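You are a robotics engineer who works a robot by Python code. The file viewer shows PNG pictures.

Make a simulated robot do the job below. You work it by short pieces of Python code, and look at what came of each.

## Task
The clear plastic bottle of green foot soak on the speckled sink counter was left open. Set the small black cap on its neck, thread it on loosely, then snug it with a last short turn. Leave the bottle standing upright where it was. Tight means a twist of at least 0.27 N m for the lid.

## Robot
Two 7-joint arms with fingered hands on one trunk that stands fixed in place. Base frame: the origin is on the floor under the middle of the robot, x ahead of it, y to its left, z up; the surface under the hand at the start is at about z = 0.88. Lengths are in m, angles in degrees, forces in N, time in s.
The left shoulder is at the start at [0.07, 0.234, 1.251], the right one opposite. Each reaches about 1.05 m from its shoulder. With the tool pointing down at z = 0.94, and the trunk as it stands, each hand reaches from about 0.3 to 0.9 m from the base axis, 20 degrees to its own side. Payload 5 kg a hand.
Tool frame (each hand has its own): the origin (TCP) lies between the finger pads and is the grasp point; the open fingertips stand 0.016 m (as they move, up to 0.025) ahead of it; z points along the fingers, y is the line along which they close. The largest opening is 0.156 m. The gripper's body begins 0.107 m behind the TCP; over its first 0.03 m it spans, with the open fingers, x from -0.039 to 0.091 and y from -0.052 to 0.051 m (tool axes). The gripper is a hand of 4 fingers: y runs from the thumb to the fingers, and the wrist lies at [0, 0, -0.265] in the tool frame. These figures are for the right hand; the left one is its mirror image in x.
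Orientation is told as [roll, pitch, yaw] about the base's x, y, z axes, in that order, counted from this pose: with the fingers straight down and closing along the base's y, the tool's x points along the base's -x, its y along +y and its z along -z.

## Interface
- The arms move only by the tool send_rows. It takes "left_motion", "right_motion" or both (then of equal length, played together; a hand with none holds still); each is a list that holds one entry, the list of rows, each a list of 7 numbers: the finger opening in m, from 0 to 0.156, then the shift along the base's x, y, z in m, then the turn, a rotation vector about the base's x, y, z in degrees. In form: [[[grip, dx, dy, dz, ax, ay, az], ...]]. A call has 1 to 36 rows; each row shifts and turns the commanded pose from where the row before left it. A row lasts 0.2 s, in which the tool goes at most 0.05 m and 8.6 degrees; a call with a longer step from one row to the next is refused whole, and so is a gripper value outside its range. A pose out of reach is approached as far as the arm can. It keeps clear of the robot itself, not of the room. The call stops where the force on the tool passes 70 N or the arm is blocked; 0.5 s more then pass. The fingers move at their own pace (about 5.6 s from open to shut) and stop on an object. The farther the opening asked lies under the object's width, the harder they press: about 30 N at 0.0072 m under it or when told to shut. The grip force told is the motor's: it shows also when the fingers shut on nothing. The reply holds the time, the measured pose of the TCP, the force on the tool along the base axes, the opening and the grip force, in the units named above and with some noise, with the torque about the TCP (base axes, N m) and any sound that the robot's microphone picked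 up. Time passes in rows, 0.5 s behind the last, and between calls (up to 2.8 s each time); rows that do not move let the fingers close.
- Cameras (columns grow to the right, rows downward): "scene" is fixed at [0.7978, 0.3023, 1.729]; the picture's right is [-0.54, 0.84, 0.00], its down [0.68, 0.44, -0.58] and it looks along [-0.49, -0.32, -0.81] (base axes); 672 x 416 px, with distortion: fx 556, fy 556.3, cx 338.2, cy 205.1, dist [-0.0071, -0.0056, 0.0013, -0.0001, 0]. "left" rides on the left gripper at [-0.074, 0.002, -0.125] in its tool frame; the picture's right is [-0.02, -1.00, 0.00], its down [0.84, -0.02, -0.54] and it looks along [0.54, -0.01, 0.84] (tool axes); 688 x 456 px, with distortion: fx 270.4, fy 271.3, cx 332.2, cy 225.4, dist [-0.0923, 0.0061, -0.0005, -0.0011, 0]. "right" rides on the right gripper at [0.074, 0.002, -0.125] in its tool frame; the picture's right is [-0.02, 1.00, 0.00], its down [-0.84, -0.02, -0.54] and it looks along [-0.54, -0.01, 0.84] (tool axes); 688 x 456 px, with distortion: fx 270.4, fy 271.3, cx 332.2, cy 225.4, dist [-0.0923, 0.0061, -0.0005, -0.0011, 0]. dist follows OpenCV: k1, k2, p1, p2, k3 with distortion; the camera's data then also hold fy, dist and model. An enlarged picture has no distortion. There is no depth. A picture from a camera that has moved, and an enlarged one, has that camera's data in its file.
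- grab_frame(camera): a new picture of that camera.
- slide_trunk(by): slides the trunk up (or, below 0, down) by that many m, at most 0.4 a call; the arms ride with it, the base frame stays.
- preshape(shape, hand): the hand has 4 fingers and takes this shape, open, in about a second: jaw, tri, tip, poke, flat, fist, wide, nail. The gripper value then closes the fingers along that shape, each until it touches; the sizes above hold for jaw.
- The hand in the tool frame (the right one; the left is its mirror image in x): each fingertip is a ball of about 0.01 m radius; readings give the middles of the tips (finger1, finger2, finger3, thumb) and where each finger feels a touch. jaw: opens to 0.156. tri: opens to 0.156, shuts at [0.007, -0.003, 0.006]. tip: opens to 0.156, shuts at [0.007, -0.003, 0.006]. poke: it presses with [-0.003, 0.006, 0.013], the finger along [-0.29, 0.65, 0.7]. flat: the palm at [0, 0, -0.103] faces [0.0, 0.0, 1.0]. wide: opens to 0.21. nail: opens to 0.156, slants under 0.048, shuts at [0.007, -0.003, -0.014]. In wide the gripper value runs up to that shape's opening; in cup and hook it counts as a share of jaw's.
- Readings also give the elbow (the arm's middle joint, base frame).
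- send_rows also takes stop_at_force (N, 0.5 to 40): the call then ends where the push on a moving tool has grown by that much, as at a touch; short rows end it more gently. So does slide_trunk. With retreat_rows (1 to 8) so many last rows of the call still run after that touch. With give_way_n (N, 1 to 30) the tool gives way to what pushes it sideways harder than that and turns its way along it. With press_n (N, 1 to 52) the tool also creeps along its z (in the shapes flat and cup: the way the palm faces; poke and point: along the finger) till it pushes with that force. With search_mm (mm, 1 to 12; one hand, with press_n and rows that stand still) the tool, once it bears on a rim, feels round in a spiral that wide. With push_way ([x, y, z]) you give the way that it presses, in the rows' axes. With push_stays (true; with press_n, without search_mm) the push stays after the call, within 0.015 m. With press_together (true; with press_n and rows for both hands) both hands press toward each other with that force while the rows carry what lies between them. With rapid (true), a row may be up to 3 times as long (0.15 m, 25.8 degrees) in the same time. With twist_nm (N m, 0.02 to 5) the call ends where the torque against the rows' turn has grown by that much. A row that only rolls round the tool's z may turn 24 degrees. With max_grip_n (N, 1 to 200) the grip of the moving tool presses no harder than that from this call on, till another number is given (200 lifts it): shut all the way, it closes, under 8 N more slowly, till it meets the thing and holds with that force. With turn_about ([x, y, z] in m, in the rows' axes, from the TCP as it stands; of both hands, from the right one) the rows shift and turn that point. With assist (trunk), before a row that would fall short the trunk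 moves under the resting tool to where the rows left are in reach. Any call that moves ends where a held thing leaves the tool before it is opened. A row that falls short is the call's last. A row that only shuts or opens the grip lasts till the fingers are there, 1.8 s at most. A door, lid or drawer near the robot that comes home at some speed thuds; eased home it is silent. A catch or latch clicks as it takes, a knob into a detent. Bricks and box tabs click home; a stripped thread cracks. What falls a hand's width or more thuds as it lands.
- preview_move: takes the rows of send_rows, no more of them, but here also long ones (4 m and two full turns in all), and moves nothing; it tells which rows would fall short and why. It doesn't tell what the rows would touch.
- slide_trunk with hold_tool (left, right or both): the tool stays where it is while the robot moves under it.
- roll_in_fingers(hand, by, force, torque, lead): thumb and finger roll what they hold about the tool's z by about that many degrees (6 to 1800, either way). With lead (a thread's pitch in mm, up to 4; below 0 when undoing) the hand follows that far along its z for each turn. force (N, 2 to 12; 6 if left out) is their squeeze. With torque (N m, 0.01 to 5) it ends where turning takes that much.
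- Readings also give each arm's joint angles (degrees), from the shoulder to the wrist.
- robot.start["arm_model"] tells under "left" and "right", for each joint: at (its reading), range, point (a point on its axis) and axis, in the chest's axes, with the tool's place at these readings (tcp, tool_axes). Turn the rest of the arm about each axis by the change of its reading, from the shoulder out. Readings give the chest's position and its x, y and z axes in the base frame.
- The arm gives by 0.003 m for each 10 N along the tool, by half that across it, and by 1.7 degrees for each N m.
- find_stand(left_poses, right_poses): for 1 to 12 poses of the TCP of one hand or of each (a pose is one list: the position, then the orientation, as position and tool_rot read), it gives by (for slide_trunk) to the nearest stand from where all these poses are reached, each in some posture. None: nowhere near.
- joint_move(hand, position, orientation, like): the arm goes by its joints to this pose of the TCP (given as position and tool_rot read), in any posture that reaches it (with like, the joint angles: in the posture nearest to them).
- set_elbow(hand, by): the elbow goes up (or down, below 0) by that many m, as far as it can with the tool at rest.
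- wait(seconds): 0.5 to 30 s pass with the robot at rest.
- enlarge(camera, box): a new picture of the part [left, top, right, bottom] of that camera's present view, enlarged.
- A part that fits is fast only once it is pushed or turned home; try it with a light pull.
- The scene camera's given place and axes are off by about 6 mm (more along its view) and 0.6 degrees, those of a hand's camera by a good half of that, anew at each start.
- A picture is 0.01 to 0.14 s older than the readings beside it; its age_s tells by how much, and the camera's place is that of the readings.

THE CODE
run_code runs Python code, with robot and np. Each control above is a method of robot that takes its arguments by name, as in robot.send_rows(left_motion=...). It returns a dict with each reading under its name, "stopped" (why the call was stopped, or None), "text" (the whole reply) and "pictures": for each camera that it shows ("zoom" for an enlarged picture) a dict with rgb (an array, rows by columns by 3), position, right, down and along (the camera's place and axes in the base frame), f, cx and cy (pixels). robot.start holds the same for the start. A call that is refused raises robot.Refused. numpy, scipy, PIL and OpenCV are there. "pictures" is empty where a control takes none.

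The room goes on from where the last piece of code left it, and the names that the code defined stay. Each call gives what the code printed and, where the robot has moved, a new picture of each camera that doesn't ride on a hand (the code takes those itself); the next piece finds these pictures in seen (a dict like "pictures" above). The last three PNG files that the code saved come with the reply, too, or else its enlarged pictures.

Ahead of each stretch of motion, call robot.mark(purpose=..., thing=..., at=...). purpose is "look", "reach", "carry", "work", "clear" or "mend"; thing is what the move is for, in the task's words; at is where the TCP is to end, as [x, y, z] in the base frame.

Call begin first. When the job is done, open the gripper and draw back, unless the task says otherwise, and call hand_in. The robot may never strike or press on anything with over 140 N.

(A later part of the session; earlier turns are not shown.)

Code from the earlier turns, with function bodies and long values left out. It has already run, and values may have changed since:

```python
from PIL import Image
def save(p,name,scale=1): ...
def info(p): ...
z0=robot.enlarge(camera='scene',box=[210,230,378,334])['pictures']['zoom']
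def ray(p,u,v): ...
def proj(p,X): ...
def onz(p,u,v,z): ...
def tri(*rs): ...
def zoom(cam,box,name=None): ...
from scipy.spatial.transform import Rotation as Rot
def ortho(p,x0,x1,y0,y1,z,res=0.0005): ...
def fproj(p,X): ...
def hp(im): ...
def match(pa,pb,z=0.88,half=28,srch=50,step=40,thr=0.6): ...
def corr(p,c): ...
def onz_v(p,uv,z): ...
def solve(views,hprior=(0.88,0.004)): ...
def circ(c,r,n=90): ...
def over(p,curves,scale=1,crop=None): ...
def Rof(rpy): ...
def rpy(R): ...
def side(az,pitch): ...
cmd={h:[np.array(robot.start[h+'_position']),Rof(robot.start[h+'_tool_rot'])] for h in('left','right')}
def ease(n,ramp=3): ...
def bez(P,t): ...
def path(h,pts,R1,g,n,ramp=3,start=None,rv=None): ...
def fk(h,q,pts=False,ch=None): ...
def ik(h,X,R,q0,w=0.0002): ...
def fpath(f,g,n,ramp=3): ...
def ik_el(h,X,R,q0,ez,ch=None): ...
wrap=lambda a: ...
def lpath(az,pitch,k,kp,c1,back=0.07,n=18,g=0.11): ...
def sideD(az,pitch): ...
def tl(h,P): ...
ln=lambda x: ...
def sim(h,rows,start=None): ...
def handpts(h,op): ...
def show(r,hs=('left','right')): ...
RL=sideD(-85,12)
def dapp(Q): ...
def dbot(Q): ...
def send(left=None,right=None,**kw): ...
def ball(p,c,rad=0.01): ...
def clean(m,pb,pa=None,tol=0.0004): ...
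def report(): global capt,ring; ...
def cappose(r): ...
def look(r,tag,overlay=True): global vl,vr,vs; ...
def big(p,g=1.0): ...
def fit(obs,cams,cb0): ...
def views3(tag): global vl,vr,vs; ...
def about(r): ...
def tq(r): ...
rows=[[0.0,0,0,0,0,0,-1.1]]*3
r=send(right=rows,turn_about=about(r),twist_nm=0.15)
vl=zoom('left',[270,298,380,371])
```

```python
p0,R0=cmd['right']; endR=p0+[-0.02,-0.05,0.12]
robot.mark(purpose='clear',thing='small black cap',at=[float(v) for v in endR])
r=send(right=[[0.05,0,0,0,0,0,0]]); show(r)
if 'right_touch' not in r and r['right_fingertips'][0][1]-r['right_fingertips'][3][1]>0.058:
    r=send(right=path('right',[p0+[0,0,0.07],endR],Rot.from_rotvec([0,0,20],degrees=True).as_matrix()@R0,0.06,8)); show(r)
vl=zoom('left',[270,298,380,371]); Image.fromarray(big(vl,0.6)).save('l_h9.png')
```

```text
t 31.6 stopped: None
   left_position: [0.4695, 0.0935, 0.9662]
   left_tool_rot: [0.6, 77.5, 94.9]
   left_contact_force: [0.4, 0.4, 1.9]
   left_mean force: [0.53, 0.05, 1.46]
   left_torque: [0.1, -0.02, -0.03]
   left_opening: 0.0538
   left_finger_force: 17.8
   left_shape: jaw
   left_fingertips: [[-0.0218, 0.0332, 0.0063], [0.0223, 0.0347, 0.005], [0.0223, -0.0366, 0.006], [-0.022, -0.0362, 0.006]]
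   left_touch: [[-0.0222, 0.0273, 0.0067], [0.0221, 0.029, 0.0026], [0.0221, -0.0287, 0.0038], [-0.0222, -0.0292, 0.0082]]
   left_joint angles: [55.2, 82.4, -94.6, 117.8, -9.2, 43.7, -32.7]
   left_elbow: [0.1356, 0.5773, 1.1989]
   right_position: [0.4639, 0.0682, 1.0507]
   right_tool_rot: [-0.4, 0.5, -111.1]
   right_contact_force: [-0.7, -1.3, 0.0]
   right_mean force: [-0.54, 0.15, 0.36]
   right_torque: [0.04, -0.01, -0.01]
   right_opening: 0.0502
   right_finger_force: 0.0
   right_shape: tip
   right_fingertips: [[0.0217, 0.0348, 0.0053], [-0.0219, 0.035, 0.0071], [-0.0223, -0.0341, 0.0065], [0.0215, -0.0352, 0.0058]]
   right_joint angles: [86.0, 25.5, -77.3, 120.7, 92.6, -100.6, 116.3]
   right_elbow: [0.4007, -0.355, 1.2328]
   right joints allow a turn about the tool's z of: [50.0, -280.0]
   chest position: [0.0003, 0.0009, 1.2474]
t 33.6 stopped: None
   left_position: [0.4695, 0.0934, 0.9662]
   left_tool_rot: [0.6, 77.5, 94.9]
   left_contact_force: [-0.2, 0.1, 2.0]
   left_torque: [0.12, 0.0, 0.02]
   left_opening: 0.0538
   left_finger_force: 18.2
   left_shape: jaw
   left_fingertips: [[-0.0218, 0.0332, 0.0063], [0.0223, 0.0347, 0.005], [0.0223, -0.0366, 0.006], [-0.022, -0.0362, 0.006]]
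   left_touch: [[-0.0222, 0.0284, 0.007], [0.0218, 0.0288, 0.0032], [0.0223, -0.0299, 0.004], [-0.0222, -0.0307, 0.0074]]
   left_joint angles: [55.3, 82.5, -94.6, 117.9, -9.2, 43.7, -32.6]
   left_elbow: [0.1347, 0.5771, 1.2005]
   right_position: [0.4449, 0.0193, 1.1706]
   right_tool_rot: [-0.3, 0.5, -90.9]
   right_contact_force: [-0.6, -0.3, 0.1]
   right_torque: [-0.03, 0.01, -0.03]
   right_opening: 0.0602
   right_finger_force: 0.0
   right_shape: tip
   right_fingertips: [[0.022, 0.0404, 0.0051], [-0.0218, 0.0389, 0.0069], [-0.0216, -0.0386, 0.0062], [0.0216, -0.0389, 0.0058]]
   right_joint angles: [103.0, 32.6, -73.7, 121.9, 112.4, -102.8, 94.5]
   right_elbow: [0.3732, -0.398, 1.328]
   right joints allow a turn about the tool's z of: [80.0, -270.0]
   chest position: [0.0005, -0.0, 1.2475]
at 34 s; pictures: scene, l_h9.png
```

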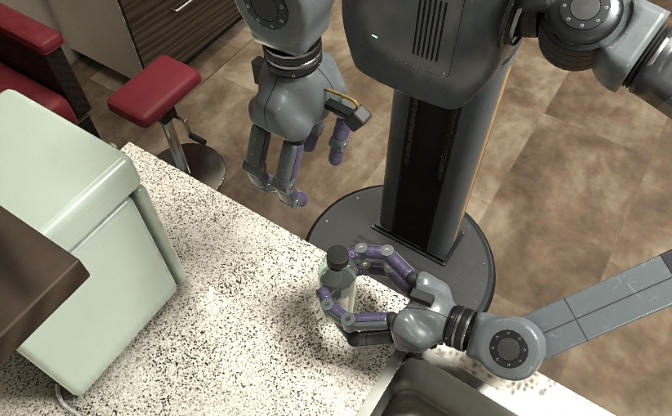

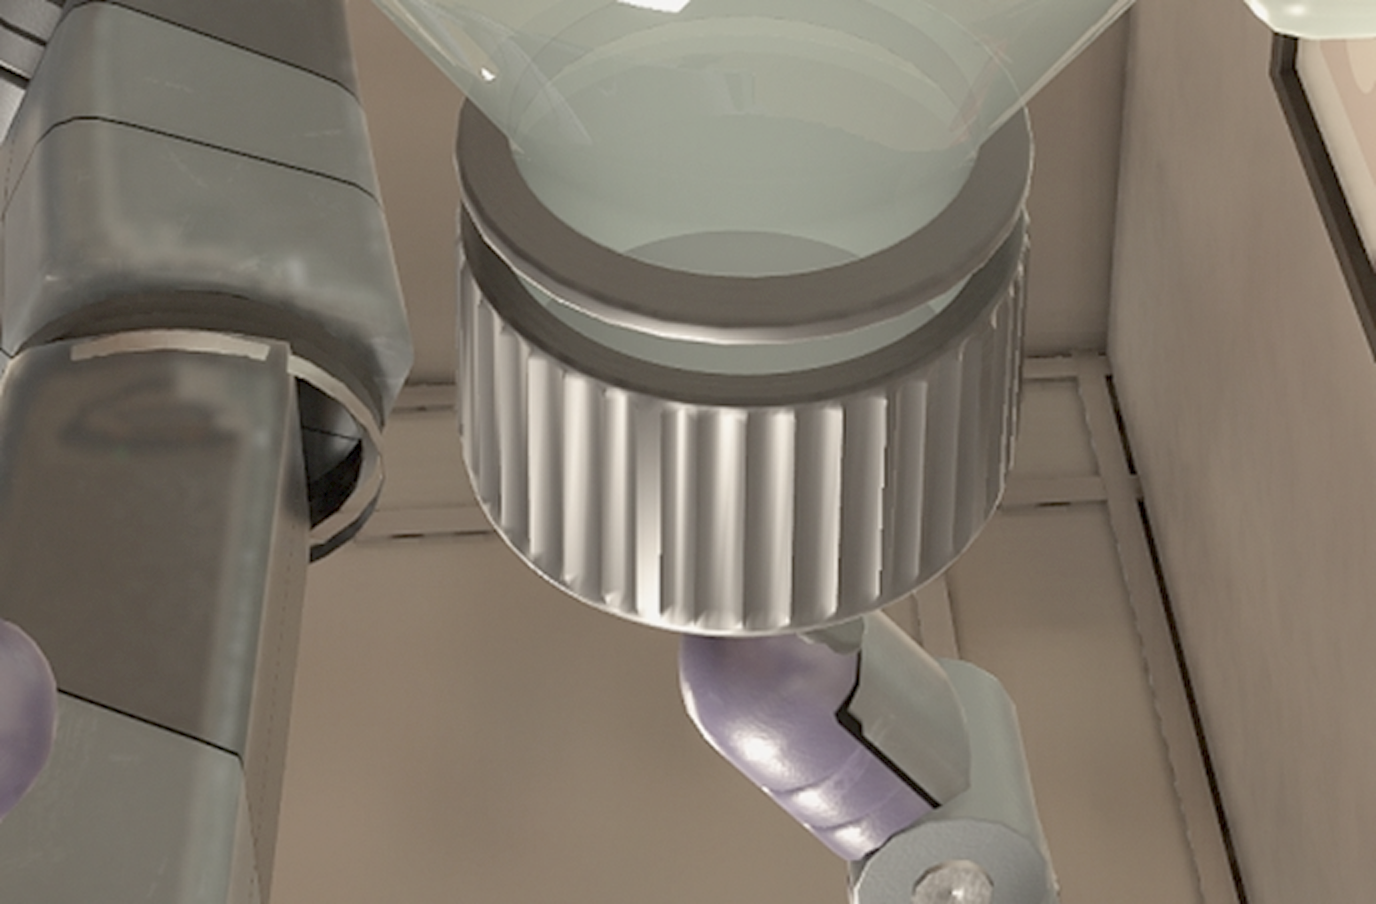

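```python
p0=cmd['left'][0]; endL=p0-RL[:,2]*0.14+[0,0,0.03]
rows=path('left',[p0-RL[:,2]*0.08,endL],RL,0.11,8)
print(robot.preview_move(left_motion=[rows])['text'].split('\n')[0])
robot.mark(purpose='clear',thing='bottle of foot soak',at=[float(v) for v in endL])
r=send(left=[[0.08,0,0,0,0,0,0]]); show(r,('left',))
if 'left_touch' not in r and r['left_opening']>0.072:
    r=send(left=rows); show(r,('left',))
zf=zoom('scene',[210,230,378,334]); Image.fromarray(np.vstack([z0['rgb'],zf['rgb']]).astype(np.uint8)).save('final_cmp.png')
zlf=zoom('left',[180,40,490,246]); Image.fromarray(big(zlf,0.7)[::-1,::-1]).save('final_left.png')
```

```text
every row is in reach
t 34.8 stopped: None
   left_position: [0.4696, 0.0933, 0.9659]
   left_tool_rot: [0.7, 77.7, 95.2]
   left_contact_force: [-0.7, 0.3, -0.1]
   left_mean force: [-0.13, -0.05, 0.72]
   left_torque: [0.0, 0.02, -0.04]
   left_opening: 0.0792
   left_finger_force: 0.1
   left_shape: jaw
   left_fingertips: [[-0.0218, 0.0498, 0.0057], [0.0224, 0.0486, 0.0061], [0.0222, -0.0496, 0.0063], [-0.0222, -0.0491, 0.0063]]
   left_joint angles: [55.1, 82.4, -94.6, 117.8, -8.9, 43.8, -32.8]
   left_elbow: [0.1347, 0.5771, 1.2005]
   left joints allow a turn about the tool's z of: [140.0, -210.0]
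   chest position: [0.0006, 0.0001, 1.2475]
t 36.9 stopped: None
   left_position: [0.4566, 0.2298, 1.0253]
   left_tool_rot: [0.7, 77.7, 95.1]
   left_contact_force: [1.1, 0.1, 0.0]
   left_torque: [0.0, 0.01, -0.04]
   left_opening: 0.107
   left_finger_force: 0.0
   left_shape: jaw
   left_fingertips: [[-0.0221, 0.0638, 0.0057], [0.0216, 0.064, 0.0075], [0.0221, -0.064, 0.0055], [-0.0225, -0.0637, 0.006]]
   left_joint angles: [55.7, 97.9, -89.4, 114.5, -8.7, 63.1, -29.9]
   left_elbow: [0.0546, 0.5847, 1.258]
   left joints allow a turn about the tool's z of: [140.0, -200.0]
   chest position: [0.0006, 0.0003, 1.2475]
at 37 s; pictures: scene, final_cmp.png, final_left.png
```

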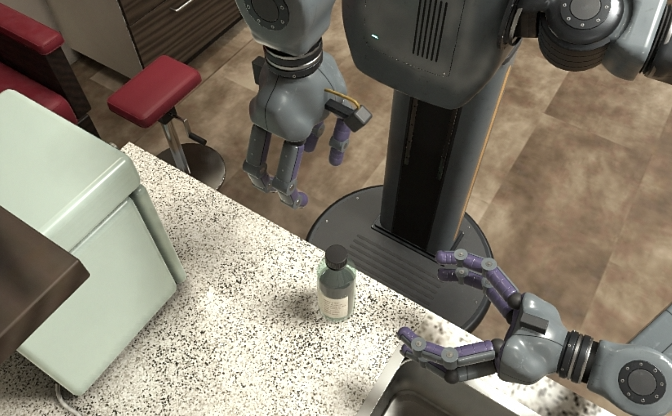

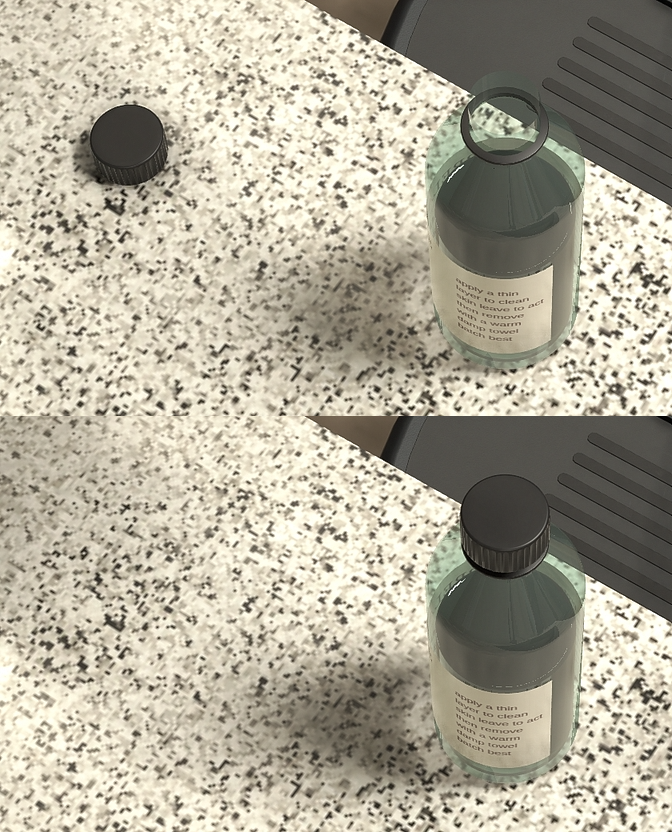

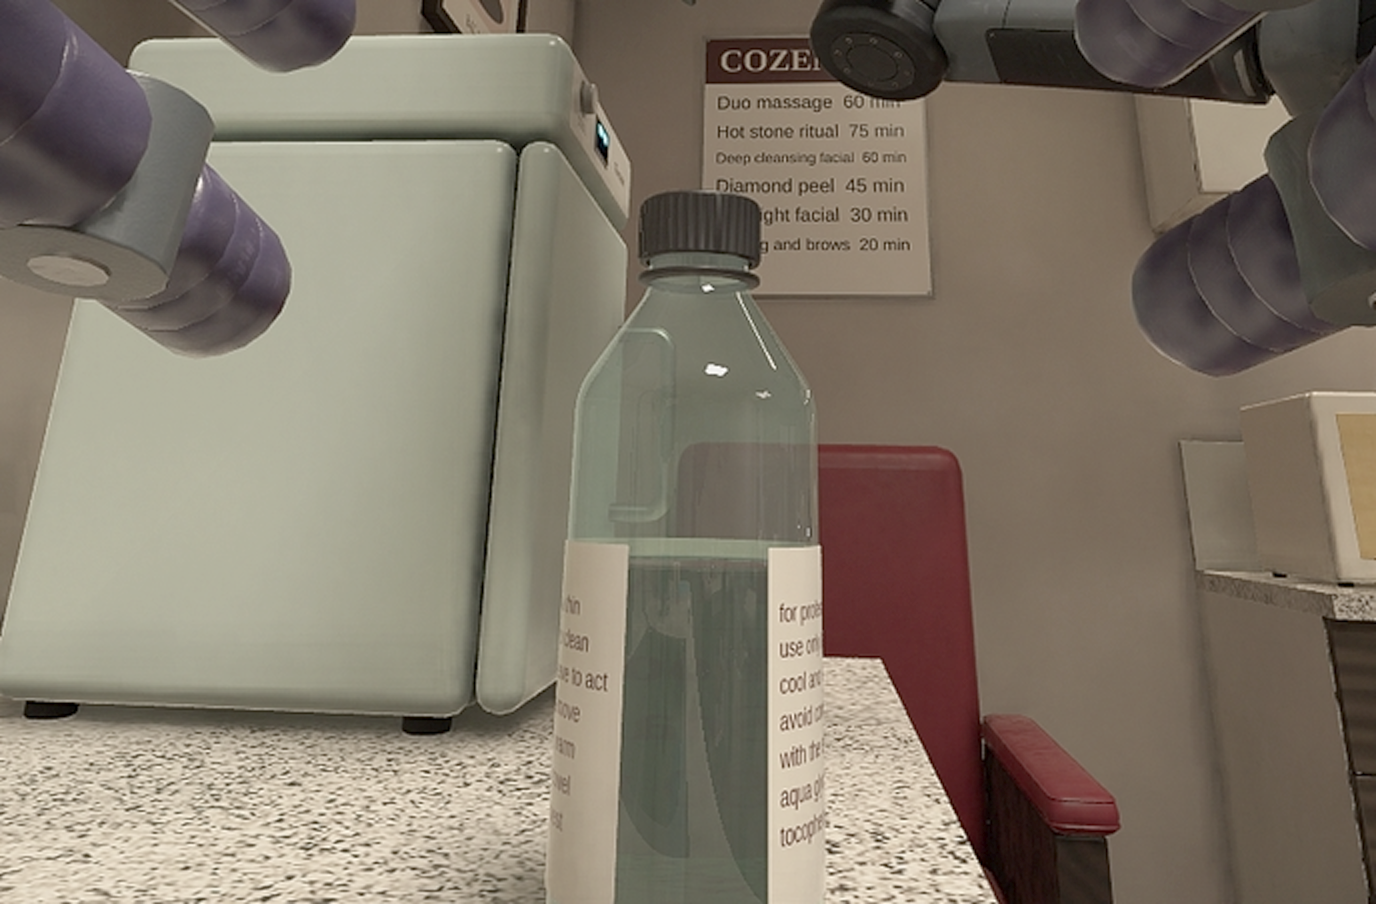

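Request:
hand_in()

```text
Handed in.
```

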